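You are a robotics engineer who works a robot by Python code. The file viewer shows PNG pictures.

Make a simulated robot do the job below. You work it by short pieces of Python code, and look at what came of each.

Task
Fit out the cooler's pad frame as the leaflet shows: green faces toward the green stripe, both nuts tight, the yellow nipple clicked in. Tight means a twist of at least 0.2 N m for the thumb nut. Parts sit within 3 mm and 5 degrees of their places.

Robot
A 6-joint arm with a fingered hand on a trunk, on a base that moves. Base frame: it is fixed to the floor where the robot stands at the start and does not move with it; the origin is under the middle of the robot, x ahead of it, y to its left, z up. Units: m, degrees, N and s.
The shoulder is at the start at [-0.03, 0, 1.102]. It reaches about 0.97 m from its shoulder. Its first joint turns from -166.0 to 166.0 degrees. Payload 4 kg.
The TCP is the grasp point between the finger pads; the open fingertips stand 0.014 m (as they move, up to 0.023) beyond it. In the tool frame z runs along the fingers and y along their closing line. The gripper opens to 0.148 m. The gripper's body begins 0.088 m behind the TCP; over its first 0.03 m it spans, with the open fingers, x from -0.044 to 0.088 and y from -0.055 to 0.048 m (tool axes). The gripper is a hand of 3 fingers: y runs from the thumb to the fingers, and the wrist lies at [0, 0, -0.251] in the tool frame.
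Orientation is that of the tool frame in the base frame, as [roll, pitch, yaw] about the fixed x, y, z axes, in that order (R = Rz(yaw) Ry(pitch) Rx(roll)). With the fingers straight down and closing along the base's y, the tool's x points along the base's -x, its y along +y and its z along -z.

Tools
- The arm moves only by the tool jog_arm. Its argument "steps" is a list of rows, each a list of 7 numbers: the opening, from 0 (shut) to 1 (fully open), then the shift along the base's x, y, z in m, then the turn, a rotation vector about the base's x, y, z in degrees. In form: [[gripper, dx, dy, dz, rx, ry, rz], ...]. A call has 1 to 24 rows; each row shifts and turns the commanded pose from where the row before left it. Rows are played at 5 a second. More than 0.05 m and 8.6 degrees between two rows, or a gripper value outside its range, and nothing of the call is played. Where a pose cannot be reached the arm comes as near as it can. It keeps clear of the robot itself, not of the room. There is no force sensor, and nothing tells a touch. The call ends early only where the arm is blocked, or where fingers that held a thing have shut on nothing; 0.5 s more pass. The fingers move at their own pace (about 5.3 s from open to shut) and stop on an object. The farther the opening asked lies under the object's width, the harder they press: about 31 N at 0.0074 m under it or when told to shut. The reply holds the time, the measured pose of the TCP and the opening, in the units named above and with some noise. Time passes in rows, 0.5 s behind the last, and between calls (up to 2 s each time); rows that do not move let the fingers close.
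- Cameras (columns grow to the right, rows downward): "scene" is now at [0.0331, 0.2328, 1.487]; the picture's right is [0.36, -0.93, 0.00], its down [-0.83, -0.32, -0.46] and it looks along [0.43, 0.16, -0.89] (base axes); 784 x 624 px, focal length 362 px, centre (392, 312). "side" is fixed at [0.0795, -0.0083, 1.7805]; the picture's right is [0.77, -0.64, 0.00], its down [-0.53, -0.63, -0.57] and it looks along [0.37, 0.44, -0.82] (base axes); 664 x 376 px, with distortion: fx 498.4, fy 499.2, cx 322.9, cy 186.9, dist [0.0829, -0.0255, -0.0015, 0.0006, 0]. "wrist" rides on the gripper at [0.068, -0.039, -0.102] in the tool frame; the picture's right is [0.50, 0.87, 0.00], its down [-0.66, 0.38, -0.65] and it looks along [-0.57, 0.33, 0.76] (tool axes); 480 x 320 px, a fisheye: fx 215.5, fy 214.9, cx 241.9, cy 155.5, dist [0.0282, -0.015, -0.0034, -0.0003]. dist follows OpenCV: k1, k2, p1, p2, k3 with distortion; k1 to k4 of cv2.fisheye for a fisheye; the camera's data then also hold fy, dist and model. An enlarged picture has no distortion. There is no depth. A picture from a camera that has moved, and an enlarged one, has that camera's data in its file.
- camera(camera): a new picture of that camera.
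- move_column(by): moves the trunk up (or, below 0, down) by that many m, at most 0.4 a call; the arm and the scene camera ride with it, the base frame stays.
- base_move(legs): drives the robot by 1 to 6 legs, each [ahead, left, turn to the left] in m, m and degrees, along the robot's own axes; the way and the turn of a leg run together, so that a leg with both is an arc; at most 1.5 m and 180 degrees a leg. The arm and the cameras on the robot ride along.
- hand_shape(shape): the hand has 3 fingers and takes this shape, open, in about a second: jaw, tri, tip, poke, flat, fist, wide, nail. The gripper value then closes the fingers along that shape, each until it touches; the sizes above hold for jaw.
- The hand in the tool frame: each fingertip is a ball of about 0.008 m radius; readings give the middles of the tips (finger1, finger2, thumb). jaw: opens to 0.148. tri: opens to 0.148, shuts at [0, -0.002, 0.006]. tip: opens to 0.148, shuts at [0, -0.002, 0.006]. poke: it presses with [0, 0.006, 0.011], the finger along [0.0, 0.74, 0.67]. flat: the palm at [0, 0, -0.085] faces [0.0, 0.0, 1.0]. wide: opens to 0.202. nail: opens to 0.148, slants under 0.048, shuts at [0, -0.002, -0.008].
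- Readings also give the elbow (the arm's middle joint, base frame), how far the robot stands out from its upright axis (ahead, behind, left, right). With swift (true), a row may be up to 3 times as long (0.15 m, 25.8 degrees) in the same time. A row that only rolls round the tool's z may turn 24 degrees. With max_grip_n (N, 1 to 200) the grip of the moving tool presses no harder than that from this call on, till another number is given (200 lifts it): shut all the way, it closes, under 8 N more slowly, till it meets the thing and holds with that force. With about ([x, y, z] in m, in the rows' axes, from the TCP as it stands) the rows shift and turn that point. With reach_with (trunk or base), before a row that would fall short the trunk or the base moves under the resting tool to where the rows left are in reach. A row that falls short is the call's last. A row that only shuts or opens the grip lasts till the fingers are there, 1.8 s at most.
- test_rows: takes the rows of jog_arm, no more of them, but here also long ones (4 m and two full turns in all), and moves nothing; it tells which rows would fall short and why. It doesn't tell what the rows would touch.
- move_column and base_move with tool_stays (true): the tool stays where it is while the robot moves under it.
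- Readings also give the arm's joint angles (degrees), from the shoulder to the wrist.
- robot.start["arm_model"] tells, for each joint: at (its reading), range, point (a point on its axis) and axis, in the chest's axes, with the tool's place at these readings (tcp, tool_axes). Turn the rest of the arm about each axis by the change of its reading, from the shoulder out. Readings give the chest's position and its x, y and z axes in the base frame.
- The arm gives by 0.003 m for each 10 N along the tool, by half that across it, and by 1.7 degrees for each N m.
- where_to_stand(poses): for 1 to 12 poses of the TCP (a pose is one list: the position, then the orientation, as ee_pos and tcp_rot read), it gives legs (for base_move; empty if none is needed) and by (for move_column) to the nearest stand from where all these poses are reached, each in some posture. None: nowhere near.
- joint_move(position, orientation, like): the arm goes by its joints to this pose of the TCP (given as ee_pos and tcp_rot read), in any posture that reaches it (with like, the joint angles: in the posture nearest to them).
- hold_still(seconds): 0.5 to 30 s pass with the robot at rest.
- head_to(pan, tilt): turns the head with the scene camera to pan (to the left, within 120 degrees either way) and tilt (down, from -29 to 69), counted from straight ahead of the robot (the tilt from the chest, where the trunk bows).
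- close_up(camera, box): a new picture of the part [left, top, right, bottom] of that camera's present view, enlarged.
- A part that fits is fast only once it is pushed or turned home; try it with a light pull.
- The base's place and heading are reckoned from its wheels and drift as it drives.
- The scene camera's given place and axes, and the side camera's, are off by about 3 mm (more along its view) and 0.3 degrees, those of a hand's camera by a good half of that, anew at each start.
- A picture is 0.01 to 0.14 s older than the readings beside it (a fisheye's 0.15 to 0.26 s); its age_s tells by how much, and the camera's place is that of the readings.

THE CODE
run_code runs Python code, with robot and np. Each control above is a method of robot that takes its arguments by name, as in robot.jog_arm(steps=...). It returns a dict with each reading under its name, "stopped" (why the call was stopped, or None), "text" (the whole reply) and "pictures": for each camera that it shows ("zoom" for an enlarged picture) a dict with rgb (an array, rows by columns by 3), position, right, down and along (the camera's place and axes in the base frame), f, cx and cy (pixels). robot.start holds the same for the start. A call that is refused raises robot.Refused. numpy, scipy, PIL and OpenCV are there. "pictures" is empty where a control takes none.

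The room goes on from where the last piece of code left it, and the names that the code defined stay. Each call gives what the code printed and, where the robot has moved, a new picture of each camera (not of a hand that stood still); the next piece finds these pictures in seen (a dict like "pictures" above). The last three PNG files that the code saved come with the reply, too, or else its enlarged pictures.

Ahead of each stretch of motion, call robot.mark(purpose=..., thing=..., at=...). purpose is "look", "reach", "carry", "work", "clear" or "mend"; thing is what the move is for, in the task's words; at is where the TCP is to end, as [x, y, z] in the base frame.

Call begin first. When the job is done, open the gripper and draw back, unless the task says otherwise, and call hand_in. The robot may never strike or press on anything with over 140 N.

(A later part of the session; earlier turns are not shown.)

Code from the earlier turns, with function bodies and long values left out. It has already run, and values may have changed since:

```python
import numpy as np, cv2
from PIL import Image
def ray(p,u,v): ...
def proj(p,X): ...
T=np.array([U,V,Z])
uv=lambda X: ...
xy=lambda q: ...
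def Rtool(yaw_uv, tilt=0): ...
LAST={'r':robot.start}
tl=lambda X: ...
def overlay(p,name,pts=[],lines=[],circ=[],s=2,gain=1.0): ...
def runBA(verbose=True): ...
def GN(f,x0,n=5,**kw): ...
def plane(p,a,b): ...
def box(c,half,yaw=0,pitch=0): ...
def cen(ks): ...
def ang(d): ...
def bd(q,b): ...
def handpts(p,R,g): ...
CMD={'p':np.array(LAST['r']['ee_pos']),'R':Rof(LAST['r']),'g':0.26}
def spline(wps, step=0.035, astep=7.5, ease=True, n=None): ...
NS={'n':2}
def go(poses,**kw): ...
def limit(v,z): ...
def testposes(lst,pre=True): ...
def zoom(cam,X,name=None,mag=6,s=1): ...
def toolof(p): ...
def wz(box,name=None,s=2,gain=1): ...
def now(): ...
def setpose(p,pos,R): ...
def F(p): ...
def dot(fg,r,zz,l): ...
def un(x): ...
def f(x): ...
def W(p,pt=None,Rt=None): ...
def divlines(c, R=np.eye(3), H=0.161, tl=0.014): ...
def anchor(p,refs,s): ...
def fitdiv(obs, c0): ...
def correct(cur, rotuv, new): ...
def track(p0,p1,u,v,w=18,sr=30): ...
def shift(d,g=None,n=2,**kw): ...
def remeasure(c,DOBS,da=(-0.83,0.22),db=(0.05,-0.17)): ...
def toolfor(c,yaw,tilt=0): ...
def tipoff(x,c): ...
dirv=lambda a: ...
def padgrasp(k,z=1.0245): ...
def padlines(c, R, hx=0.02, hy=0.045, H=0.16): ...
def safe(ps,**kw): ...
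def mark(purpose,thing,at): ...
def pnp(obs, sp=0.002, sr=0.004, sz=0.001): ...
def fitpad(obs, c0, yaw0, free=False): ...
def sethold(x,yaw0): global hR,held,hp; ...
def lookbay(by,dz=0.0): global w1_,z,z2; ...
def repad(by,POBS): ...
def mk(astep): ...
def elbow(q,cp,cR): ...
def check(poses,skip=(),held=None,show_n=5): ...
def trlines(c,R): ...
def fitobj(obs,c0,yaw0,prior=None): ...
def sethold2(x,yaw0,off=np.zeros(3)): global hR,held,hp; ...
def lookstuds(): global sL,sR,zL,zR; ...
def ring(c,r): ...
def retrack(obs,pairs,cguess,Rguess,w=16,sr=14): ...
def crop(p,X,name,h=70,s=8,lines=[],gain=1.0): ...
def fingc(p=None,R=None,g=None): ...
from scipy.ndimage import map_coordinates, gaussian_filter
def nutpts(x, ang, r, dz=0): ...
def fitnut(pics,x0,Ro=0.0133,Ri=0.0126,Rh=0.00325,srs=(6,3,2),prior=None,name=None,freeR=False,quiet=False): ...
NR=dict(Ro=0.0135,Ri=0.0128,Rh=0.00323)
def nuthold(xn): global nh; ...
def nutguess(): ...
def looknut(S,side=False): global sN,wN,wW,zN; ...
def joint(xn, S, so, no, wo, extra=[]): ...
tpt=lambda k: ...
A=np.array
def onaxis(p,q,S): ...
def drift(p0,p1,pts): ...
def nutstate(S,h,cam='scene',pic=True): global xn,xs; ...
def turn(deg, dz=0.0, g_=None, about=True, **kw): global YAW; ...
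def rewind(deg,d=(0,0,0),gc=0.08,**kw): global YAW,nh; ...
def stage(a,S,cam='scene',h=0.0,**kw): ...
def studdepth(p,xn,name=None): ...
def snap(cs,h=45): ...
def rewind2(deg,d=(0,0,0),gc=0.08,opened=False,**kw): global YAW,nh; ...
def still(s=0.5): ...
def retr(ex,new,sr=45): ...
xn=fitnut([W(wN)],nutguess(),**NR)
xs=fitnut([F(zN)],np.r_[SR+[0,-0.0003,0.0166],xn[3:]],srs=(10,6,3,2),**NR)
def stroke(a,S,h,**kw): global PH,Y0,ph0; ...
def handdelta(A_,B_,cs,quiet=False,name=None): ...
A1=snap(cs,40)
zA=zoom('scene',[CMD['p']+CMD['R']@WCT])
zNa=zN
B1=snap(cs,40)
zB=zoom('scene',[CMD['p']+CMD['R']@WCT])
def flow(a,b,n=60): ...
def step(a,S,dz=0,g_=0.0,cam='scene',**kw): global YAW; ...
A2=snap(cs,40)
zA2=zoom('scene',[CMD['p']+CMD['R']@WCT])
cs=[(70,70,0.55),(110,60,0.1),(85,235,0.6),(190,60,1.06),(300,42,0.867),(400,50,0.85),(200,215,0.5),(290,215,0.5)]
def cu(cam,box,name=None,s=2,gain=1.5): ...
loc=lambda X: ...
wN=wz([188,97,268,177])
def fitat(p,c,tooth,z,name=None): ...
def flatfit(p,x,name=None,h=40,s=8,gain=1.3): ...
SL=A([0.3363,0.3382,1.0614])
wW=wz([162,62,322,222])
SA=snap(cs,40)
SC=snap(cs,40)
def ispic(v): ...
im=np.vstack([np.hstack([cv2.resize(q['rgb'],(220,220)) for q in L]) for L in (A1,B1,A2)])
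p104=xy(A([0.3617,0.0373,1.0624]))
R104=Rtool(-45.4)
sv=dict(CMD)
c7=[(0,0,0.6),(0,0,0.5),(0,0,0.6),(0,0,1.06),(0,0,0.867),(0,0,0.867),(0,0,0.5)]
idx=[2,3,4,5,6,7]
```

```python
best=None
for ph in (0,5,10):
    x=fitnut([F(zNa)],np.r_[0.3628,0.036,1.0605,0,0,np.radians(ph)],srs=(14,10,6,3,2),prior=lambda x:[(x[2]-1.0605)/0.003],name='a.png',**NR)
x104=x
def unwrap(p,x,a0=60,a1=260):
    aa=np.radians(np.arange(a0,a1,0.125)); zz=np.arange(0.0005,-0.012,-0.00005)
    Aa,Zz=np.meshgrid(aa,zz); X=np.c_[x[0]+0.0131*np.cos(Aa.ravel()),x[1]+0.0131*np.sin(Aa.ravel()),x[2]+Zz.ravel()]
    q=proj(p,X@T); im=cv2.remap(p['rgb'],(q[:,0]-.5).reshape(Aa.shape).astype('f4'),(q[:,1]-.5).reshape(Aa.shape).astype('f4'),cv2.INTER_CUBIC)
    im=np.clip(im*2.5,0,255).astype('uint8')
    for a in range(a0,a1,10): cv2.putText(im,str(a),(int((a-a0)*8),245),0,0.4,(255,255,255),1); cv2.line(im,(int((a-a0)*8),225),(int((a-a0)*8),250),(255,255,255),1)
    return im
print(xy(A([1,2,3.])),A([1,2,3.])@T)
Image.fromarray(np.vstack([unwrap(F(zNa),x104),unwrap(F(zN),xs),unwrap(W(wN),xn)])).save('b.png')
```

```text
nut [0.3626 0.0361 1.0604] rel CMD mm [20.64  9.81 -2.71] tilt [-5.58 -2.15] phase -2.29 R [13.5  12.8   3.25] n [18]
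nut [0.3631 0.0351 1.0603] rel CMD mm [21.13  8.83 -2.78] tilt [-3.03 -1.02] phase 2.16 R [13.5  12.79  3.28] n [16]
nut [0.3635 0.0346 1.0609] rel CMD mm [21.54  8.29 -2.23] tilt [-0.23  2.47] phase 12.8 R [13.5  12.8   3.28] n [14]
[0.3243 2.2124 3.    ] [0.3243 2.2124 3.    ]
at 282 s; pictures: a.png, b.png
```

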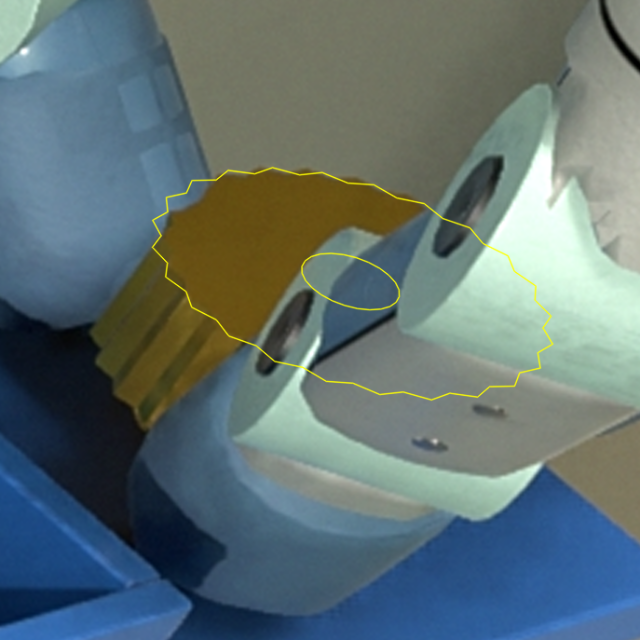

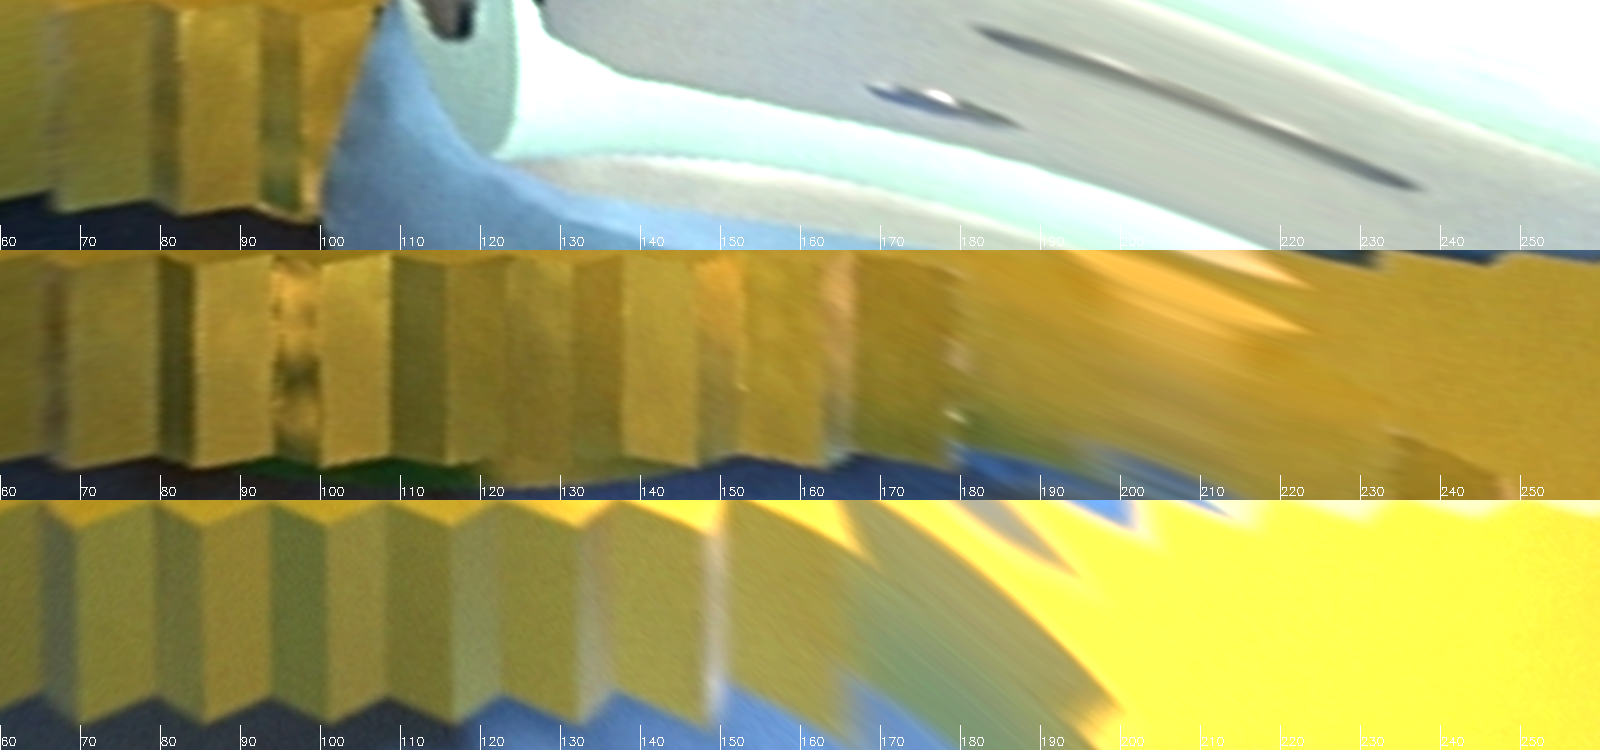

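```python
PHR=np.degrees(xs[5])%15
for y in (60,56,52,48,30,12,8,4):
    print(y,end=' '); check([(xy(SL+[0,0.001,0.0008]),Rtool(y),0.22)],skip=('nutL','studL'),show_n=3)
c=uv(CMD['p']); tgt=SL+[0,0.001,0.0008+0.009]
ps=spline([(c+[0,0,0.026],Rtool(-20),0.28,0.016),(c+[-0.002,0.05,0.040],Rtool(-10),0.25),(tgt+[0,-0.05,0.03],Rtool(44),0.25),(tgt+[0,0,0.014],Rtool(52),0.25),(tgt,Rtool(52),0.25,0.012)])
print(safe(ps))
```

```text
60 clear [('tbox', (0.0016, 0)), ('plate', (0.0021, 0)), ('postL', (0.008, 0))]
q [-20. -19. 110.  -4.  78. -41.] [-20. -19. 110.  -4.  78. -41.] end [-20. -19. 110.  -4.  78. -41.]
56 clear [('plate', (0.0021, 0)), ('tbox', (0.0027, 0)), ('postL', (0.008, 0))]
q [-20. -19. 110.  -4.  78. -37.] [-20. -19. 110.  -4.  78. -37.] end [-20. -19. 110.  -4.  78. -37.]
52 clear [('plate', (0.0021, 0)), ('tbox', (0.004, 0)), ('postL', (0.008, 0))]
q [-20. -19. 110.  -4.  78. -33.] [-20. -19. 110.  -4.  78. -33.] end [-20. -19. 110.  -4.  78. -33.]
48 clear [('plate', (0.0021, 0)), ('tbox', (0.0057, 0)), ('postL', (0.008, 0))]
q [-20. -19. 110.  -4.  78. -29.] [-20. -19. 110.  -4.  78. -29.] end [-20. -19. 110.  -4.  78. -29.]
30 clear [('plate', (0.0021, 0)), ('postL', (0.008, 0)), ('pL', (0.0095, 0))]
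q [-20. -19. 110.  -4.  78. -11.] [-20. -19. 110.  -4.  78. -11.] end [-20. -19. 110.  -4.  78. -11.]
12 clear [('plate', (0.0021, 0)), ('tbox', (0.0046, 0)), ('postL', (0.008, 0))]
q [-20. -19. 110.  -4.  78.   7.] [-20. -19. 110.  -4.  78.   7.] end [-20. -19. 110.  -4.  78.   7.]
8 clear [('plate', (0.0021, 0)), ('tbox', (0.003, 0)), ('postL', (0.008, 0))]
q [-20. -19. 110.  -4.  78.  11.] [-20. -19. 110.  -4.  78.  11.] end [-20. -19. 110.  -4.  78.  11.]
4 clear [('tbox', (0.0019, 0)), ('plate', (0.0021, 0)), ('postL', (0.008, 0))]
q [-20. -19. 110.  -4.  78.  15.] [-20. -19. 110.  -4.  78.  15.] end [-20. -19. 110.  -4.  78.  15.]
clear [('nutL', (0.0001, 13)), ('nutR', (0.0034, 0)), ('tbox', (0.0091, 13)), ('plate', (0.0111, 13)), ('studL', (0.0126, 13))]
q [-21. -21.  95.  -4.  79. -36.] [ 41.  -7. 108.   8.  85. -23.] end [-21. -19. 108.  -4.  79. -33.]
14 every row is in reach
max step 0.0411 7.49
True
at 282 s; pictures: scene, wrist, side
```

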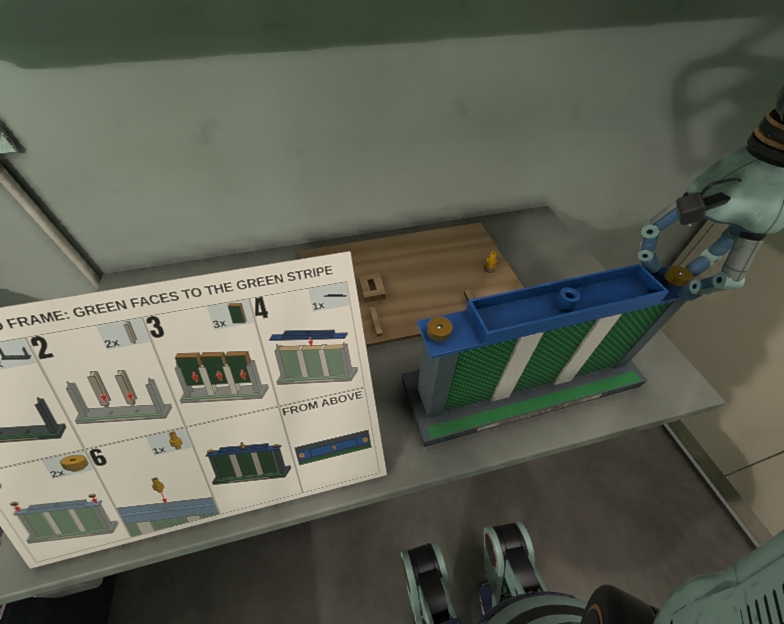

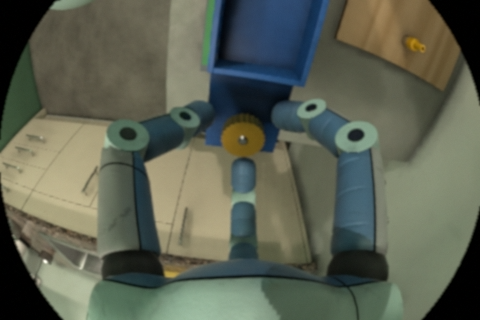

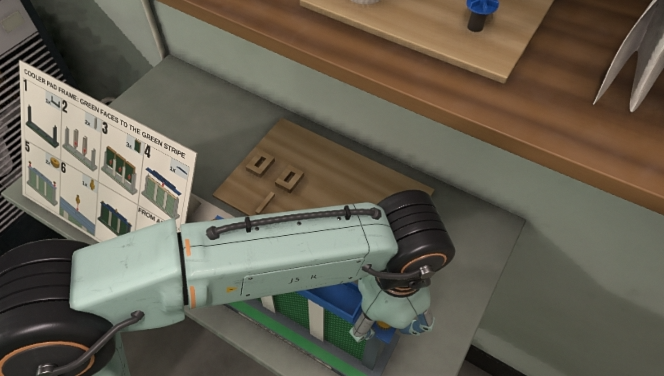

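```python
mark('reach','left thumb nut',tgt)
r=go(ps); YAW=52; still(0.5)
nuthold(np.r_[SL+[0,0,-0.0012],0,0,np.radians(169.9)])
nutstate(SL,-0.0012); studdepth(W(wN),xn)
```

```text
t 285.6 stopped None uvz [0.3364 0.3395 1.0679] rot [-179.8, -0.4, 160.3] w 0.0368 q [-20.2, -18.6, 0.0, 108.8, -4.1, 79.0, -33.2] 
 tips [[0.0234, 0.0136, 0.0059], [-0.0218, 0.0124, 0.0057], [-0.0007, -0.0261, 0.0062]]
 err mm [ 0.1  0.3 -3.3] deg [0.09 0.44 0.08] chest [-0.0984, 0.2399, 0.9799]
t 286.1 stopped None uvz [0.3364 0.3394 1.068 ] rot [-179.9, -0.4, 160.3] w 0.0368 q [-20.2, -18.6, 0.0, 108.8, -4.0, 79.1, -33.2] 
 tips [[0.0234, 0.0136, 0.0059], [-0.0218, 0.0124, 0.0057], [-0.0007, -0.0261, 0.0062]]
nut [0.3343 0.3402 1.0649] rel CMD mm [-1.97  0.96 -6.34] tilt [-1.44  1.71] phase 174.24 R [13.5  12.8   3.24] n [30]
nut [0.3358 0.3385 1.0611] rel CMD mm [ -0.47  -0.65 -10.12] tilt [-0.11  0.15] phase 169.93 R [13.5  12.8   3.28] n [54]
nut top - stud top [ 0.04  0.09 -1.06]
stud depth mm -1.28 score 24.3
at 286 s; pictures: scene, wrist, side, c.png, a.png
```

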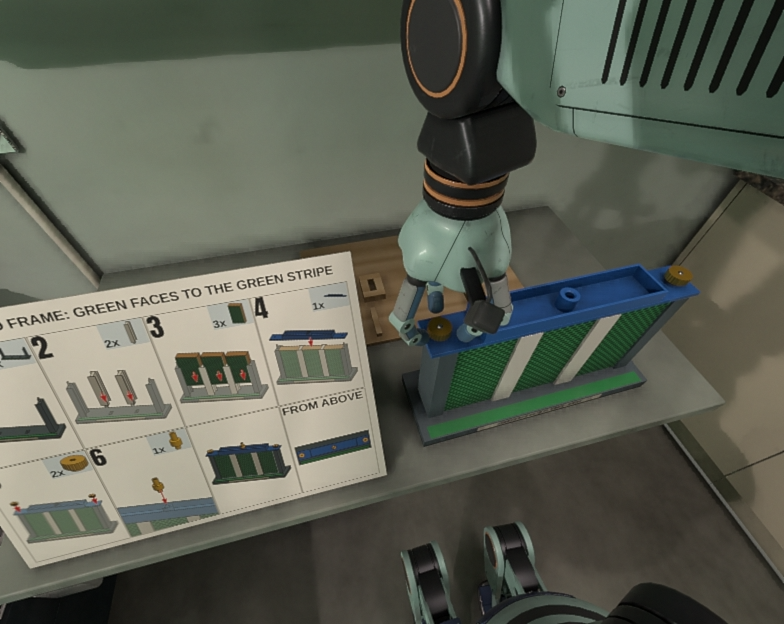

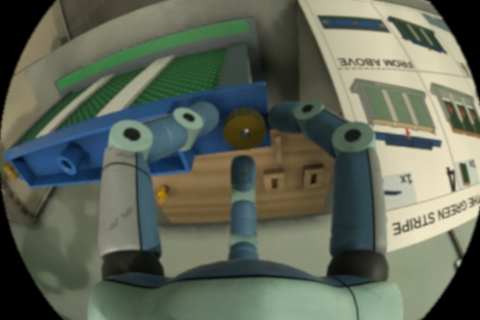

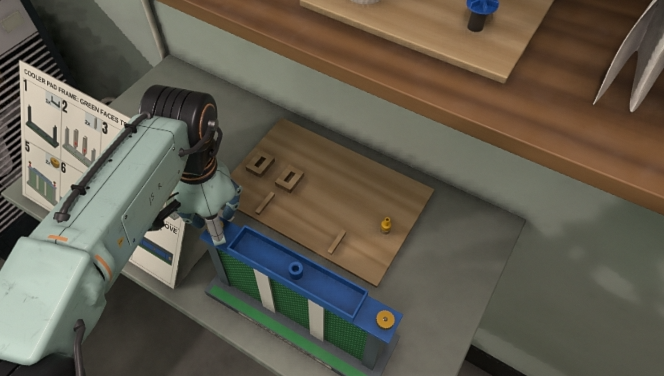

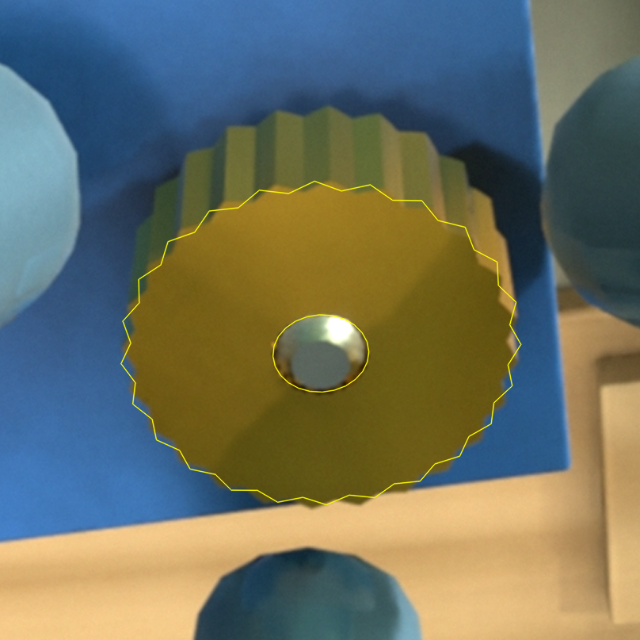

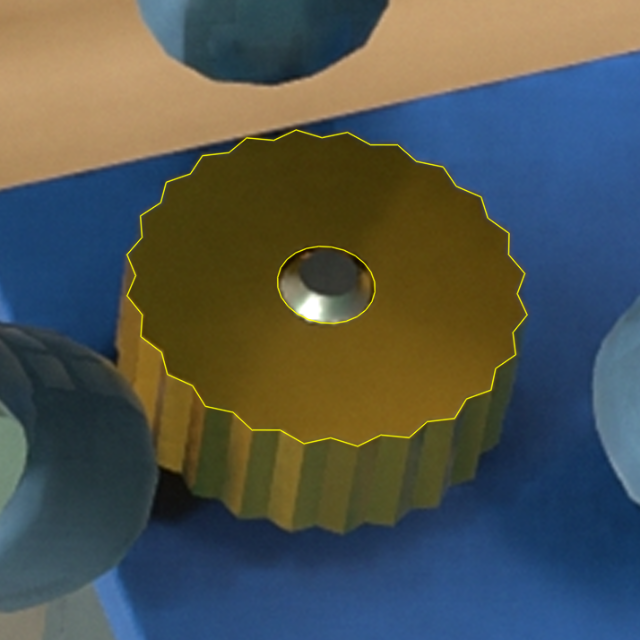

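```python
def fitnut2(p,x0,name=None,prior=None):
    res=[]
    for dp in (0,3.75,7.5,11.25):
        x=fitnut([p],np.r_[x0[:3],0,0,x0[5]+np.radians(dp)],srs=(6,4,3,2),quiet=True,prior=prior,**NR)
        k=np.arange(48); V_=nutpts(x,k*np.pi/24,np.full(48,0.01315)); q=proj(p,V_); im=gaussian_filter(p['rgb'].astype(float),(0.7,0.7,0))
        sc=map_coordinates(im[...,1]+0.2*im[...,0]-1.2*im[...,2],[q[:,1]-.5,q[:,0]-.5],order=1)
        res.append((sc[::2].mean()-sc[1::2].mean(),x))
    x=max(res,key=lambda t:t[0])[1]
    return fitnut([p],x,srs=(3,2,2),name=name,prior=prior,**NR)
xn=fitnut2(W(wN),xn,'c.png'); nuthold(xn); studdepth(W(wN),xn)
```

```text
nut [0.3354 0.34   1.0635] rel CMD mm [-0.94  0.82 -7.66] tilt [-0.15 -0.43] phase 169.9 R [13.5  12.8   3.24] n [48]
stud depth mm -1.18 score 24.4
at 286 s; pictures: c.png
```

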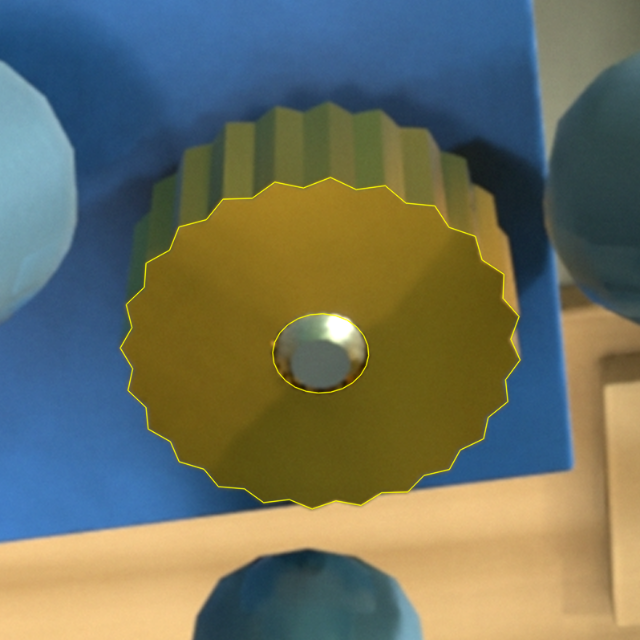

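```python
mark('reach','left thumb nut',uv(CMD['p'])+A([-0.9,0.8,-6.2])/1000)
gn=nutguess(); r=shift([-0.9,0.8,-6.2],0.21); still(0.5); nuthold(gn)
nutstate(SL,-0.0012); xn=fitnut2(W(wN),xn,'c.png'); nuthold(xn)
```

```text
t 286.9 stopped None uvz [0.3341 0.3397 1.0631] rot [-179.9, -0.4, 160.3] w 0.0305 q [-20.6, -18.6, 0.0, 109.7, -4.1, 78.2, -32.7] 
 tips [[0.0182, 0.0109, 0.0039], [-0.02, 0.0105, 0.006], [-0.0002, -0.0228, 0.0062]]
 err mm [-1.3 -0.3 -1.9] deg [0.17 0.38 0.07] chest [-0.0983, 0.2399, 0.9799]
t 287.4 stopped None uvz [0.3343 0.3397 1.0633] rot [-179.9, -0.4, 160.3] w 0.0304 q [-20.5, -18.6, 0.0, 109.6, -4.1, 78.2, -32.8] 
 tips [[0.0205, 0.0116, 0.0059], [-0.0208, 0.0123, 0.0064], [-0.0002, -0.0228, 0.0062]]
nut [0.3357 0.3392 1.0621] rel CMD mm [ 0.26 -0.85 -2.87] tilt [-0.11 -0.75] phase 170.04 R [13.5  12.8   3.26] n [50]
nut [0.3357 0.3386 1.0612] rel CMD mm [ 0.34 -1.37 -3.81] tilt [-0.25 -0.07] phase 169.89 R [13.5  12.81  3.27] n [52]
nut top - stud top [ 0.06  0.12 -1.09]
nut [0.3356 0.3392 1.0622] rel CMD mm [ 0.23 -0.84 -2.83] tilt [-0.12 -0.7 ] phase 170.01 R [13.5  12.8   3.27] n [52]
at 287 s; pictures: scene, wrist, side, a.png, c.png
```

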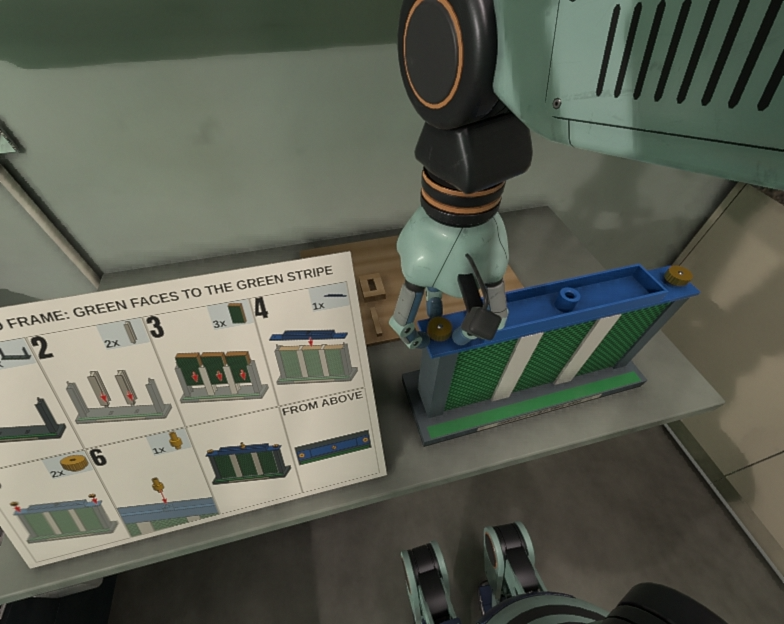

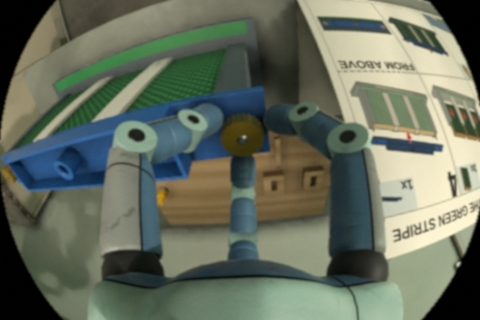

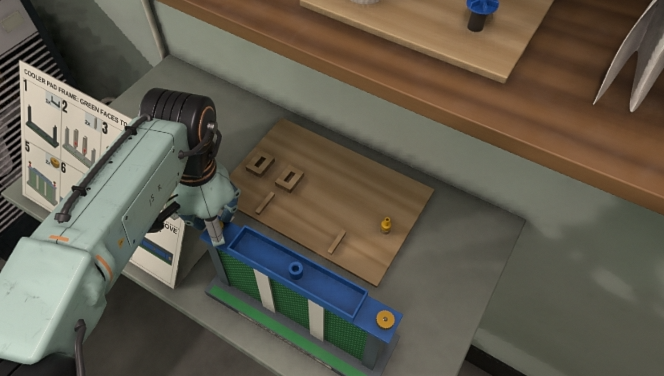

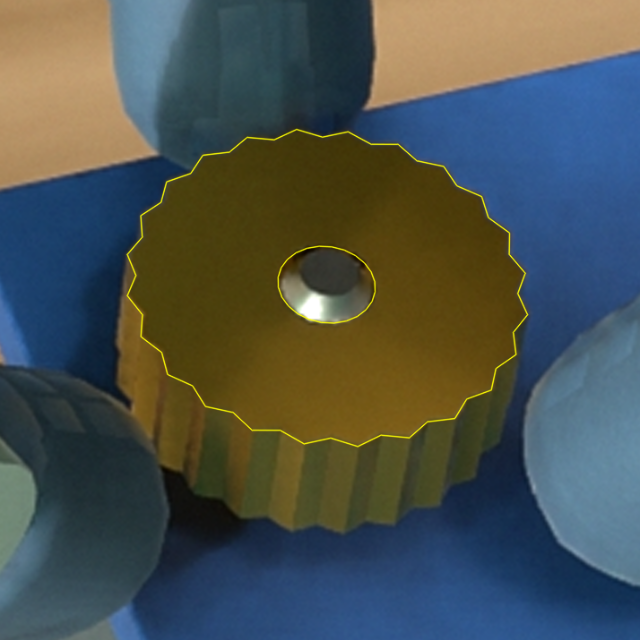

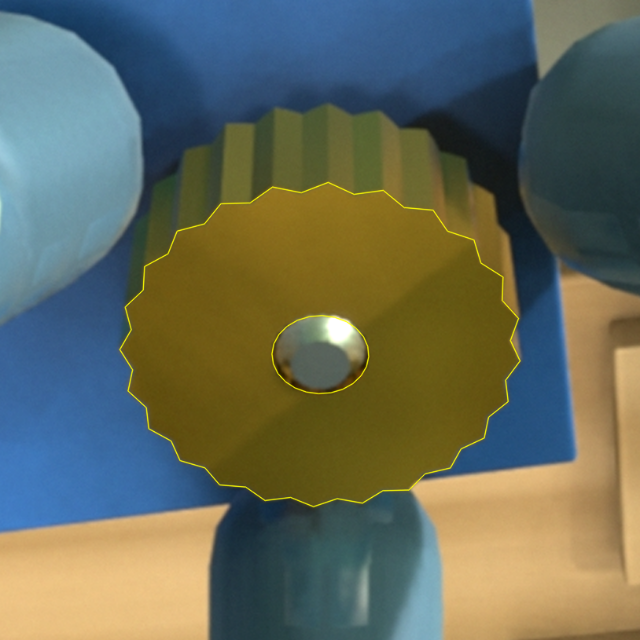

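```python
gn=nutguess(); pg=CMD['p']+xy(A([0.15,-0.6,-1.4])/1000); mark('reach','left thumb nut',uv(pg))
cL=[(90,75,0.85),(170,45,0.85),(235,50,0.85),(345,45,0.9),(410,95,0.97),(400,175,1.08),(300,180,0.87),(200,200,0.867),(50,160,1.06)]
r=go([(pg,CMD['R'],0.21),(pg,CMD['R'],0.21),(pg,CMD['R'],0.10),(pg,CMD['R'],0.10)],max_grip_n=28); still(0.5); nuthold(gn)
LOG=[]
def rec():
    global xn
    nutstate(SL_,-0.0012); xn=fitnut2(W(wN),xn,'c.png'); nuthold(xn)
    LOG.append(dict(yaw=YAW,p=CMD['p'].copy(),R=CMD['R'].copy(),xn=xn.copy(),xs=xs.copy(),sn=snap(cL,40),wW=wW,wN=wN,zN=zN,r=LAST['r'],n=NS['n']))
    tp=A(LAST['r']['fingertips']); an=(np.degrees(np.arctan2(tp[:,1],tp[:,0]))-[30,150,270]+180)%360-180
    print('YAW',YAW,'phase wrist',round(np.degrees(xn[5])%15,2),'scene',round(np.degrees(xs[5])%15,2),'yaw err',round((LAST['r']['tcp_rot'][2]-108.23-YAW+180)%360-180,2),'tips',an.round(0))
SL_=SL; rec(); overlay(wW,'b.png',s=2,gain=1.3)
```

```text
t 288.8 stopped None uvz [0.3332 0.3393 1.0621] rot [-179.9, -0.3, 160.3] w 0.023 q [-20.4, -18.8, 0.0, 110.0, -4.1, 77.9, -32.9] 
 tips [[0.0157, 0.0083, 0.0055], [-0.016, 0.0092, 0.005], [-0.0001, -0.0165, 0.0057]]
 err mm [-2.3 -0.1 -1.5] deg [0.11 0.3  0.07] chest [-0.0982, 0.2398, 0.9799]
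t 289.3 stopped None uvz [0.3332 0.3393 1.0621] rot [-179.9, -0.3, 160.3] w 0.023 q [-20.4, -18.8, 0.0, 110.1, -4.1, 77.9, -32.9] 
 tips [[0.0157, 0.0083, 0.0055], [-0.016, 0.0092, 0.005], [-0.0001, -0.0165, 0.0057]]
nut [0.3362 0.3398 1.0625] rel CMD mm [ 0.66  0.41 -1.11] tilt [-0.22 -0.34] phase 169.91 R [13.5  12.8   3.25] n [53]
nut [0.3358 0.3387 1.0608] rel CMD mm [ 0.25 -0.73 -2.76] tilt [-0.29 -0.02] phase 169.87 R [13.5  12.8   3.28] n [51]
nut top - stud top [ 0.09  0.18 -1.39]
nut [0.3362 0.3398 1.0625] rel CMD mm [ 0.63  0.42 -1.07] tilt [-0.29 -0.3 ] phase 184.96 R [13.5  12.8   3.25] n [54]
YAW 52 phase wrist 4.96 scene 4.87 yaw err 0.07 tips [-2.  0. -0.]
at 289 s; pictures: scene, wrist, side, a.png, c.png, b.png
```

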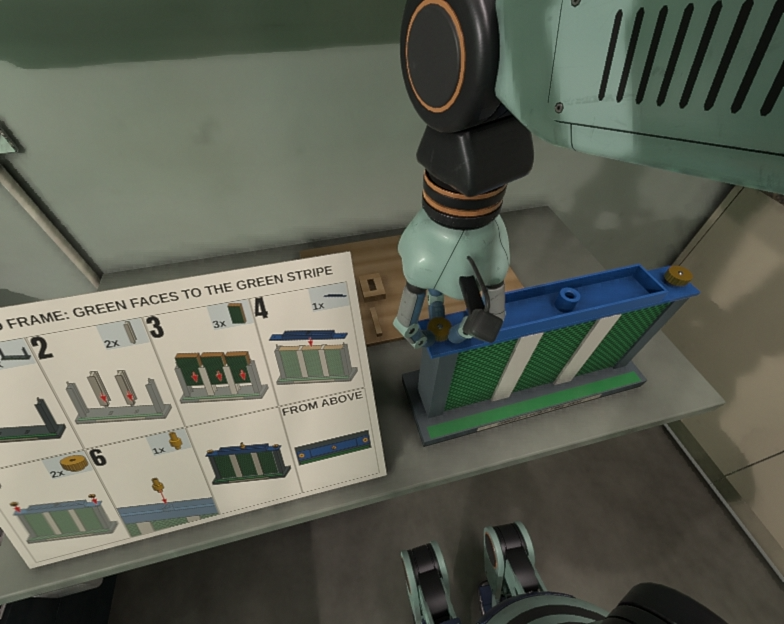

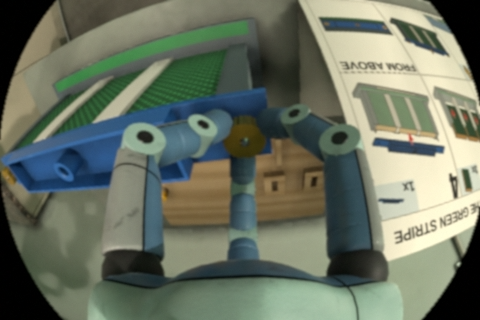

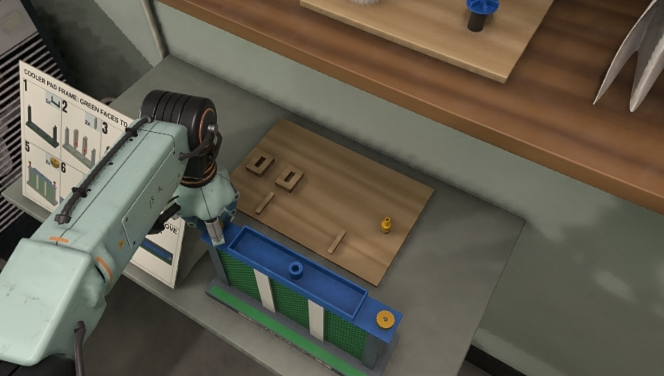

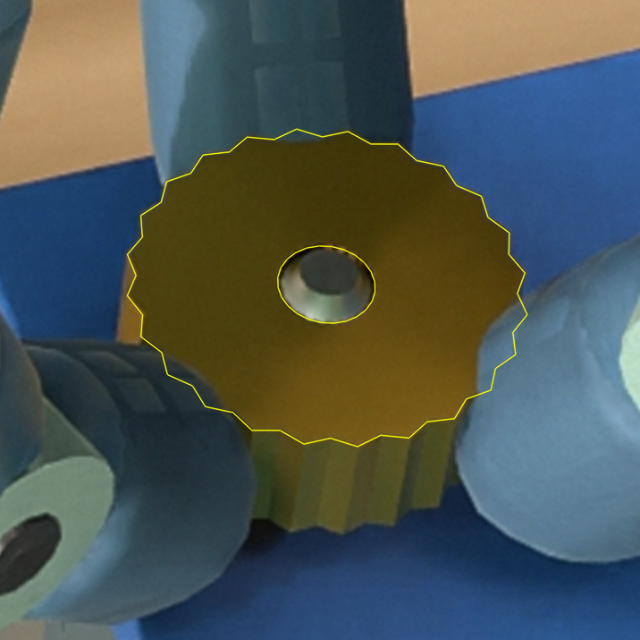

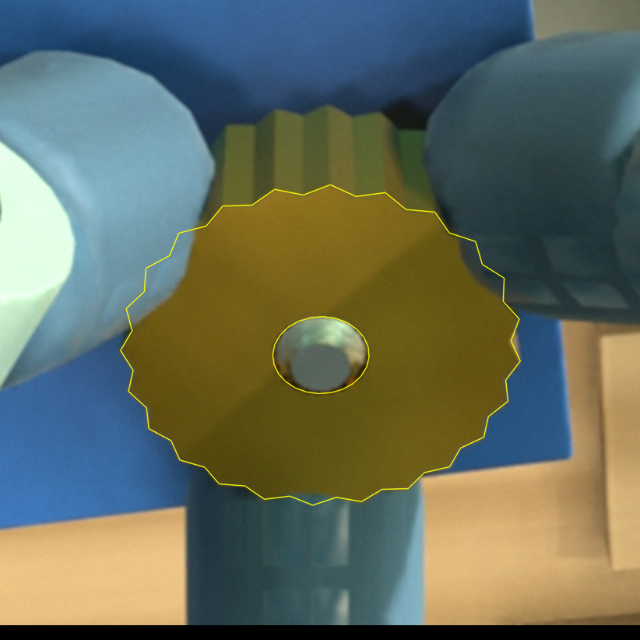

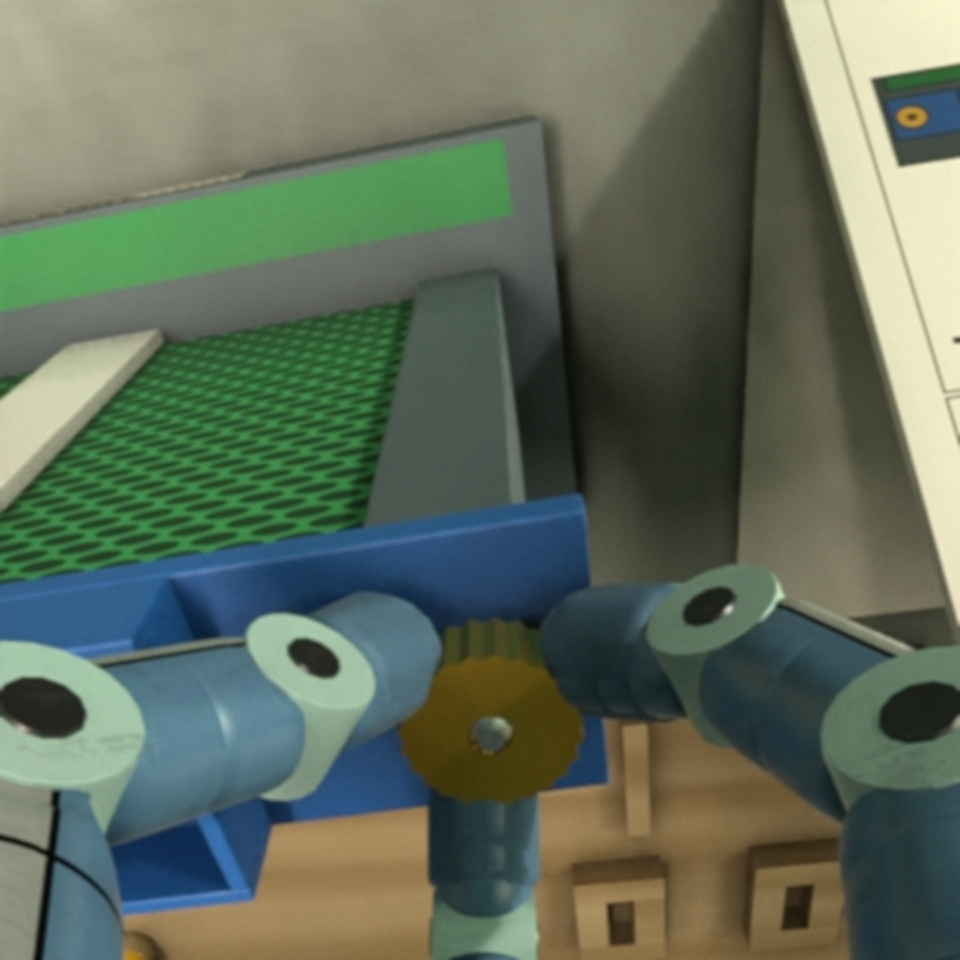

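```python
mark('work','left thumb nut',uv(CMD['p']))
def tw(a,d=(0,0,0)):
    global YAW
    gn=nutguess(); p_=CMD['p']+xy(A(d,float)/1000); n=int(np.ceil(a/8.5))
    go([(p_,Rtool(YAW-a*(i+1)/n),0.10) for i in range(n)]); YAW-=a; still(0.5); nuthold(gn); rec()
    a_,b_=LOG[-2:]; print('advance wrist',round((np.degrees(a_['xn'][5]-b_['xn'][5])+1)%15-1,2),'scene',round((np.degrees(a_['xs'][5]-b_['xs'][5])+1)%15-1,2))
def rec():
    global xn,xs
    looknut(SL_); xn=fitnut([W(wN)],nutguess(),srs=(14,8,4,2),quiet=True,**NR); xn=fitnut2(W(wN),xn,'c.png'); nuthold(xn)
    xs=fitnut2(F(zN),xs,'a.png',prior=lambda x:[(x[2]-SL_[2]+0.0008)/0.003])
    LOG.append(dict(yaw=YAW,p=CMD['p'].copy(),R=CMD['R'].copy(),xn=xn.copy(),xs=xs.copy(),sn=snap(cL,40),wW=wW,wN=wN,zN=zN,r=LAST['r'],n=NS['n']))
    tp=A(LAST['r']['fingertips']); an=(np.degrees(np.arctan2(tp[:,1],tp[:,0]))-[30,150,270]+180)%360-180
    print('YAW',YAW,'phase wrist',round(np.degrees(xn[5])%15,2),'scene',round(np.degrees(xs[5])%15,2),'yaw err',round((LAST['r']['tcp_rot'][2]-108.23-YAW+180)%360-180,2),'tips',an.round(0))
tw(11)
```

```text
t 290.2 stopped None uvz [0.3349 0.339  1.0616] rot [-179.8, -0.2, 149.5] w 0.0231 q [-20.1, -18.8, 0.0, 110.0, -4.0, 77.8, -22.5] 
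 tips [[0.0176, 0.0066, 0.0053], [-0.0135, 0.0117, 0.0053], [-0.0001, -0.0165, 0.0057]]
 err mm [-0.6 -0.4 -2. ] deg [0.02 0.28 0.27] chest [-0.0981, 0.2399, 0.9799]
t 290.7 stopped None uvz [0.3348 0.339  1.0617] rot [-179.8, -0.1, 149.7] w 0.0228 q [-20.1, -18.8, 0.0, 110.0, -4.0, 77.8, -22.6] 
 tips [[0.0176, 0.0066, 0.0053], [-0.0135, 0.0117, 0.0053], [-0.0001, -0.0165, 0.0057]]
nut [0.3356 0.3407 1.0622] rel CMD mm [ 0.09  1.25 -1.37] tilt [-0.47 -0.5 ] phase -160.76 R [13.5  12.79  3.28] n [44]
nut [0.3358 0.3387 1.0608] rel CMD mm [ 0.27 -0.74 -2.83] tilt [ 0.24 -0.09] phase 169.75 R [13.5  12.79  3.31] n [38]
YAW 41 phase wrist 4.24 scene 4.75 yaw err 0.47 tips [ -9. -11.  -0.]
advance wrist 0.72 scene 0.12
at 291 s; pictures: scene, wrist, side, c.png, a.png
```

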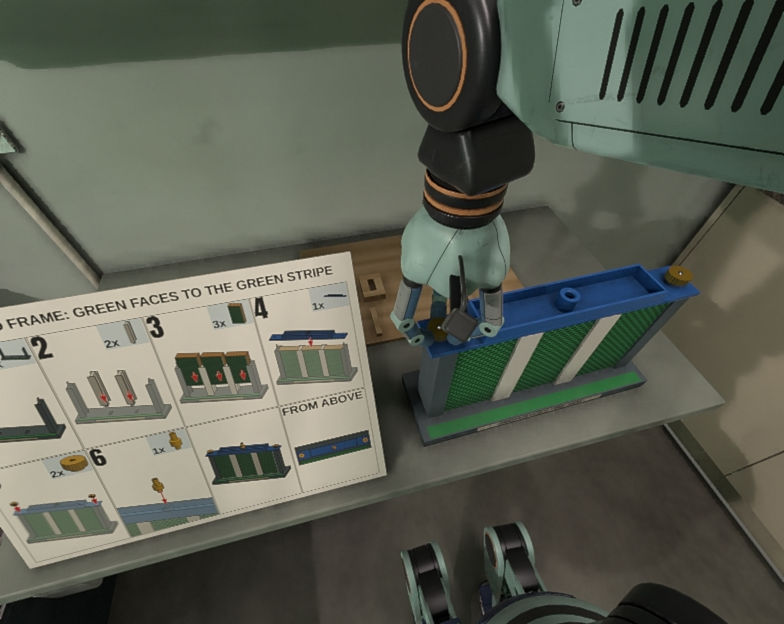

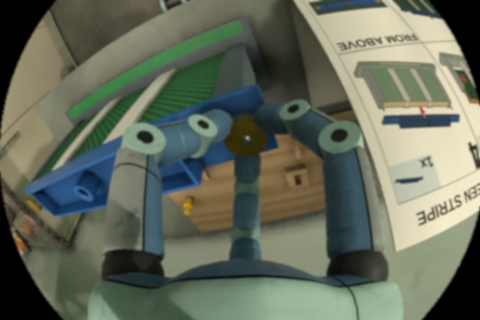

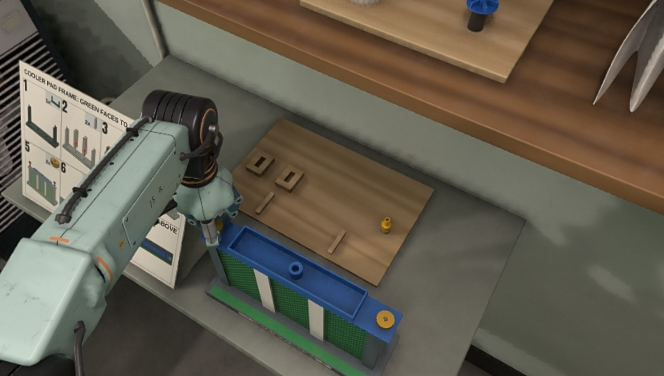

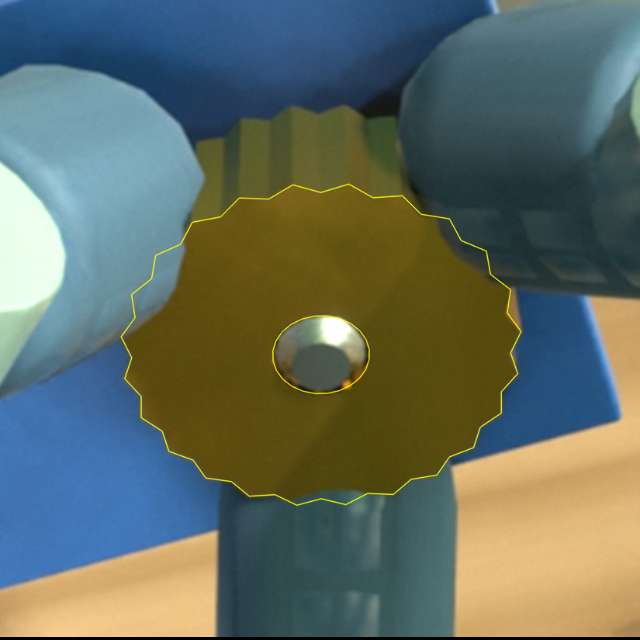

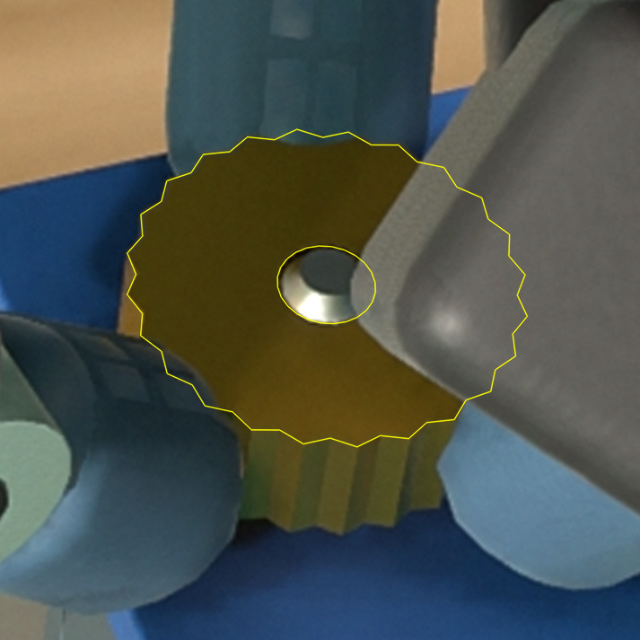

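```python
tw(8)
```

```text
t 291.3 stopped None uvz [0.3346 0.339  1.0617] rot [-179.8, -0.3, 141.9] w 0.023 q [-20.1, -18.7, 0.0, 110.0, -4.0, 77.9, -14.9] 
 tips [[0.0176, 0.0066, 0.0053], [-0.0135, 0.0117, 0.0053], [-0.0001, -0.0165, 0.0057]]
 err mm [-1.  -0.4 -1.9] deg [0.14 0.33 0.68] chest [-0.0983, 0.2396, 0.9799]
t 291.8 stopped None uvz [0.3346 0.3392 1.0617] rot [-179.8, -0.3, 142.0] w 0.0226 q [-20.1, -18.7, 0.0, 110.0, -4.0, 77.9, -15.0] 
 tips [[0.0176, 0.0066, 0.0053], [-0.0138, 0.0107, 0.0048], [-0.0001, -0.0165, 0.0057]]
nut [0.3357 0.3407 1.0624] rel CMD mm [ 0.16  1.26 -1.2 ] tilt [-0.85 -0.71] phase -165.38 R [13.5  12.8   3.23] n [38]
nut [0.3362 0.339  1.0608] rel CMD mm [ 0.62 -0.35 -2.83] tilt [1.17 2.77] phase 182.92 R [13.5  12.79  3.3 ] n [29]
YAW 33 phase wrist 14.62 scene 2.92 yaw err 0.77 tips [-9. -8. -0.]
advance wrist 4.63 scene 1.83
at 292 s; pictures: scene, wrist, side, c.png, a.png
```

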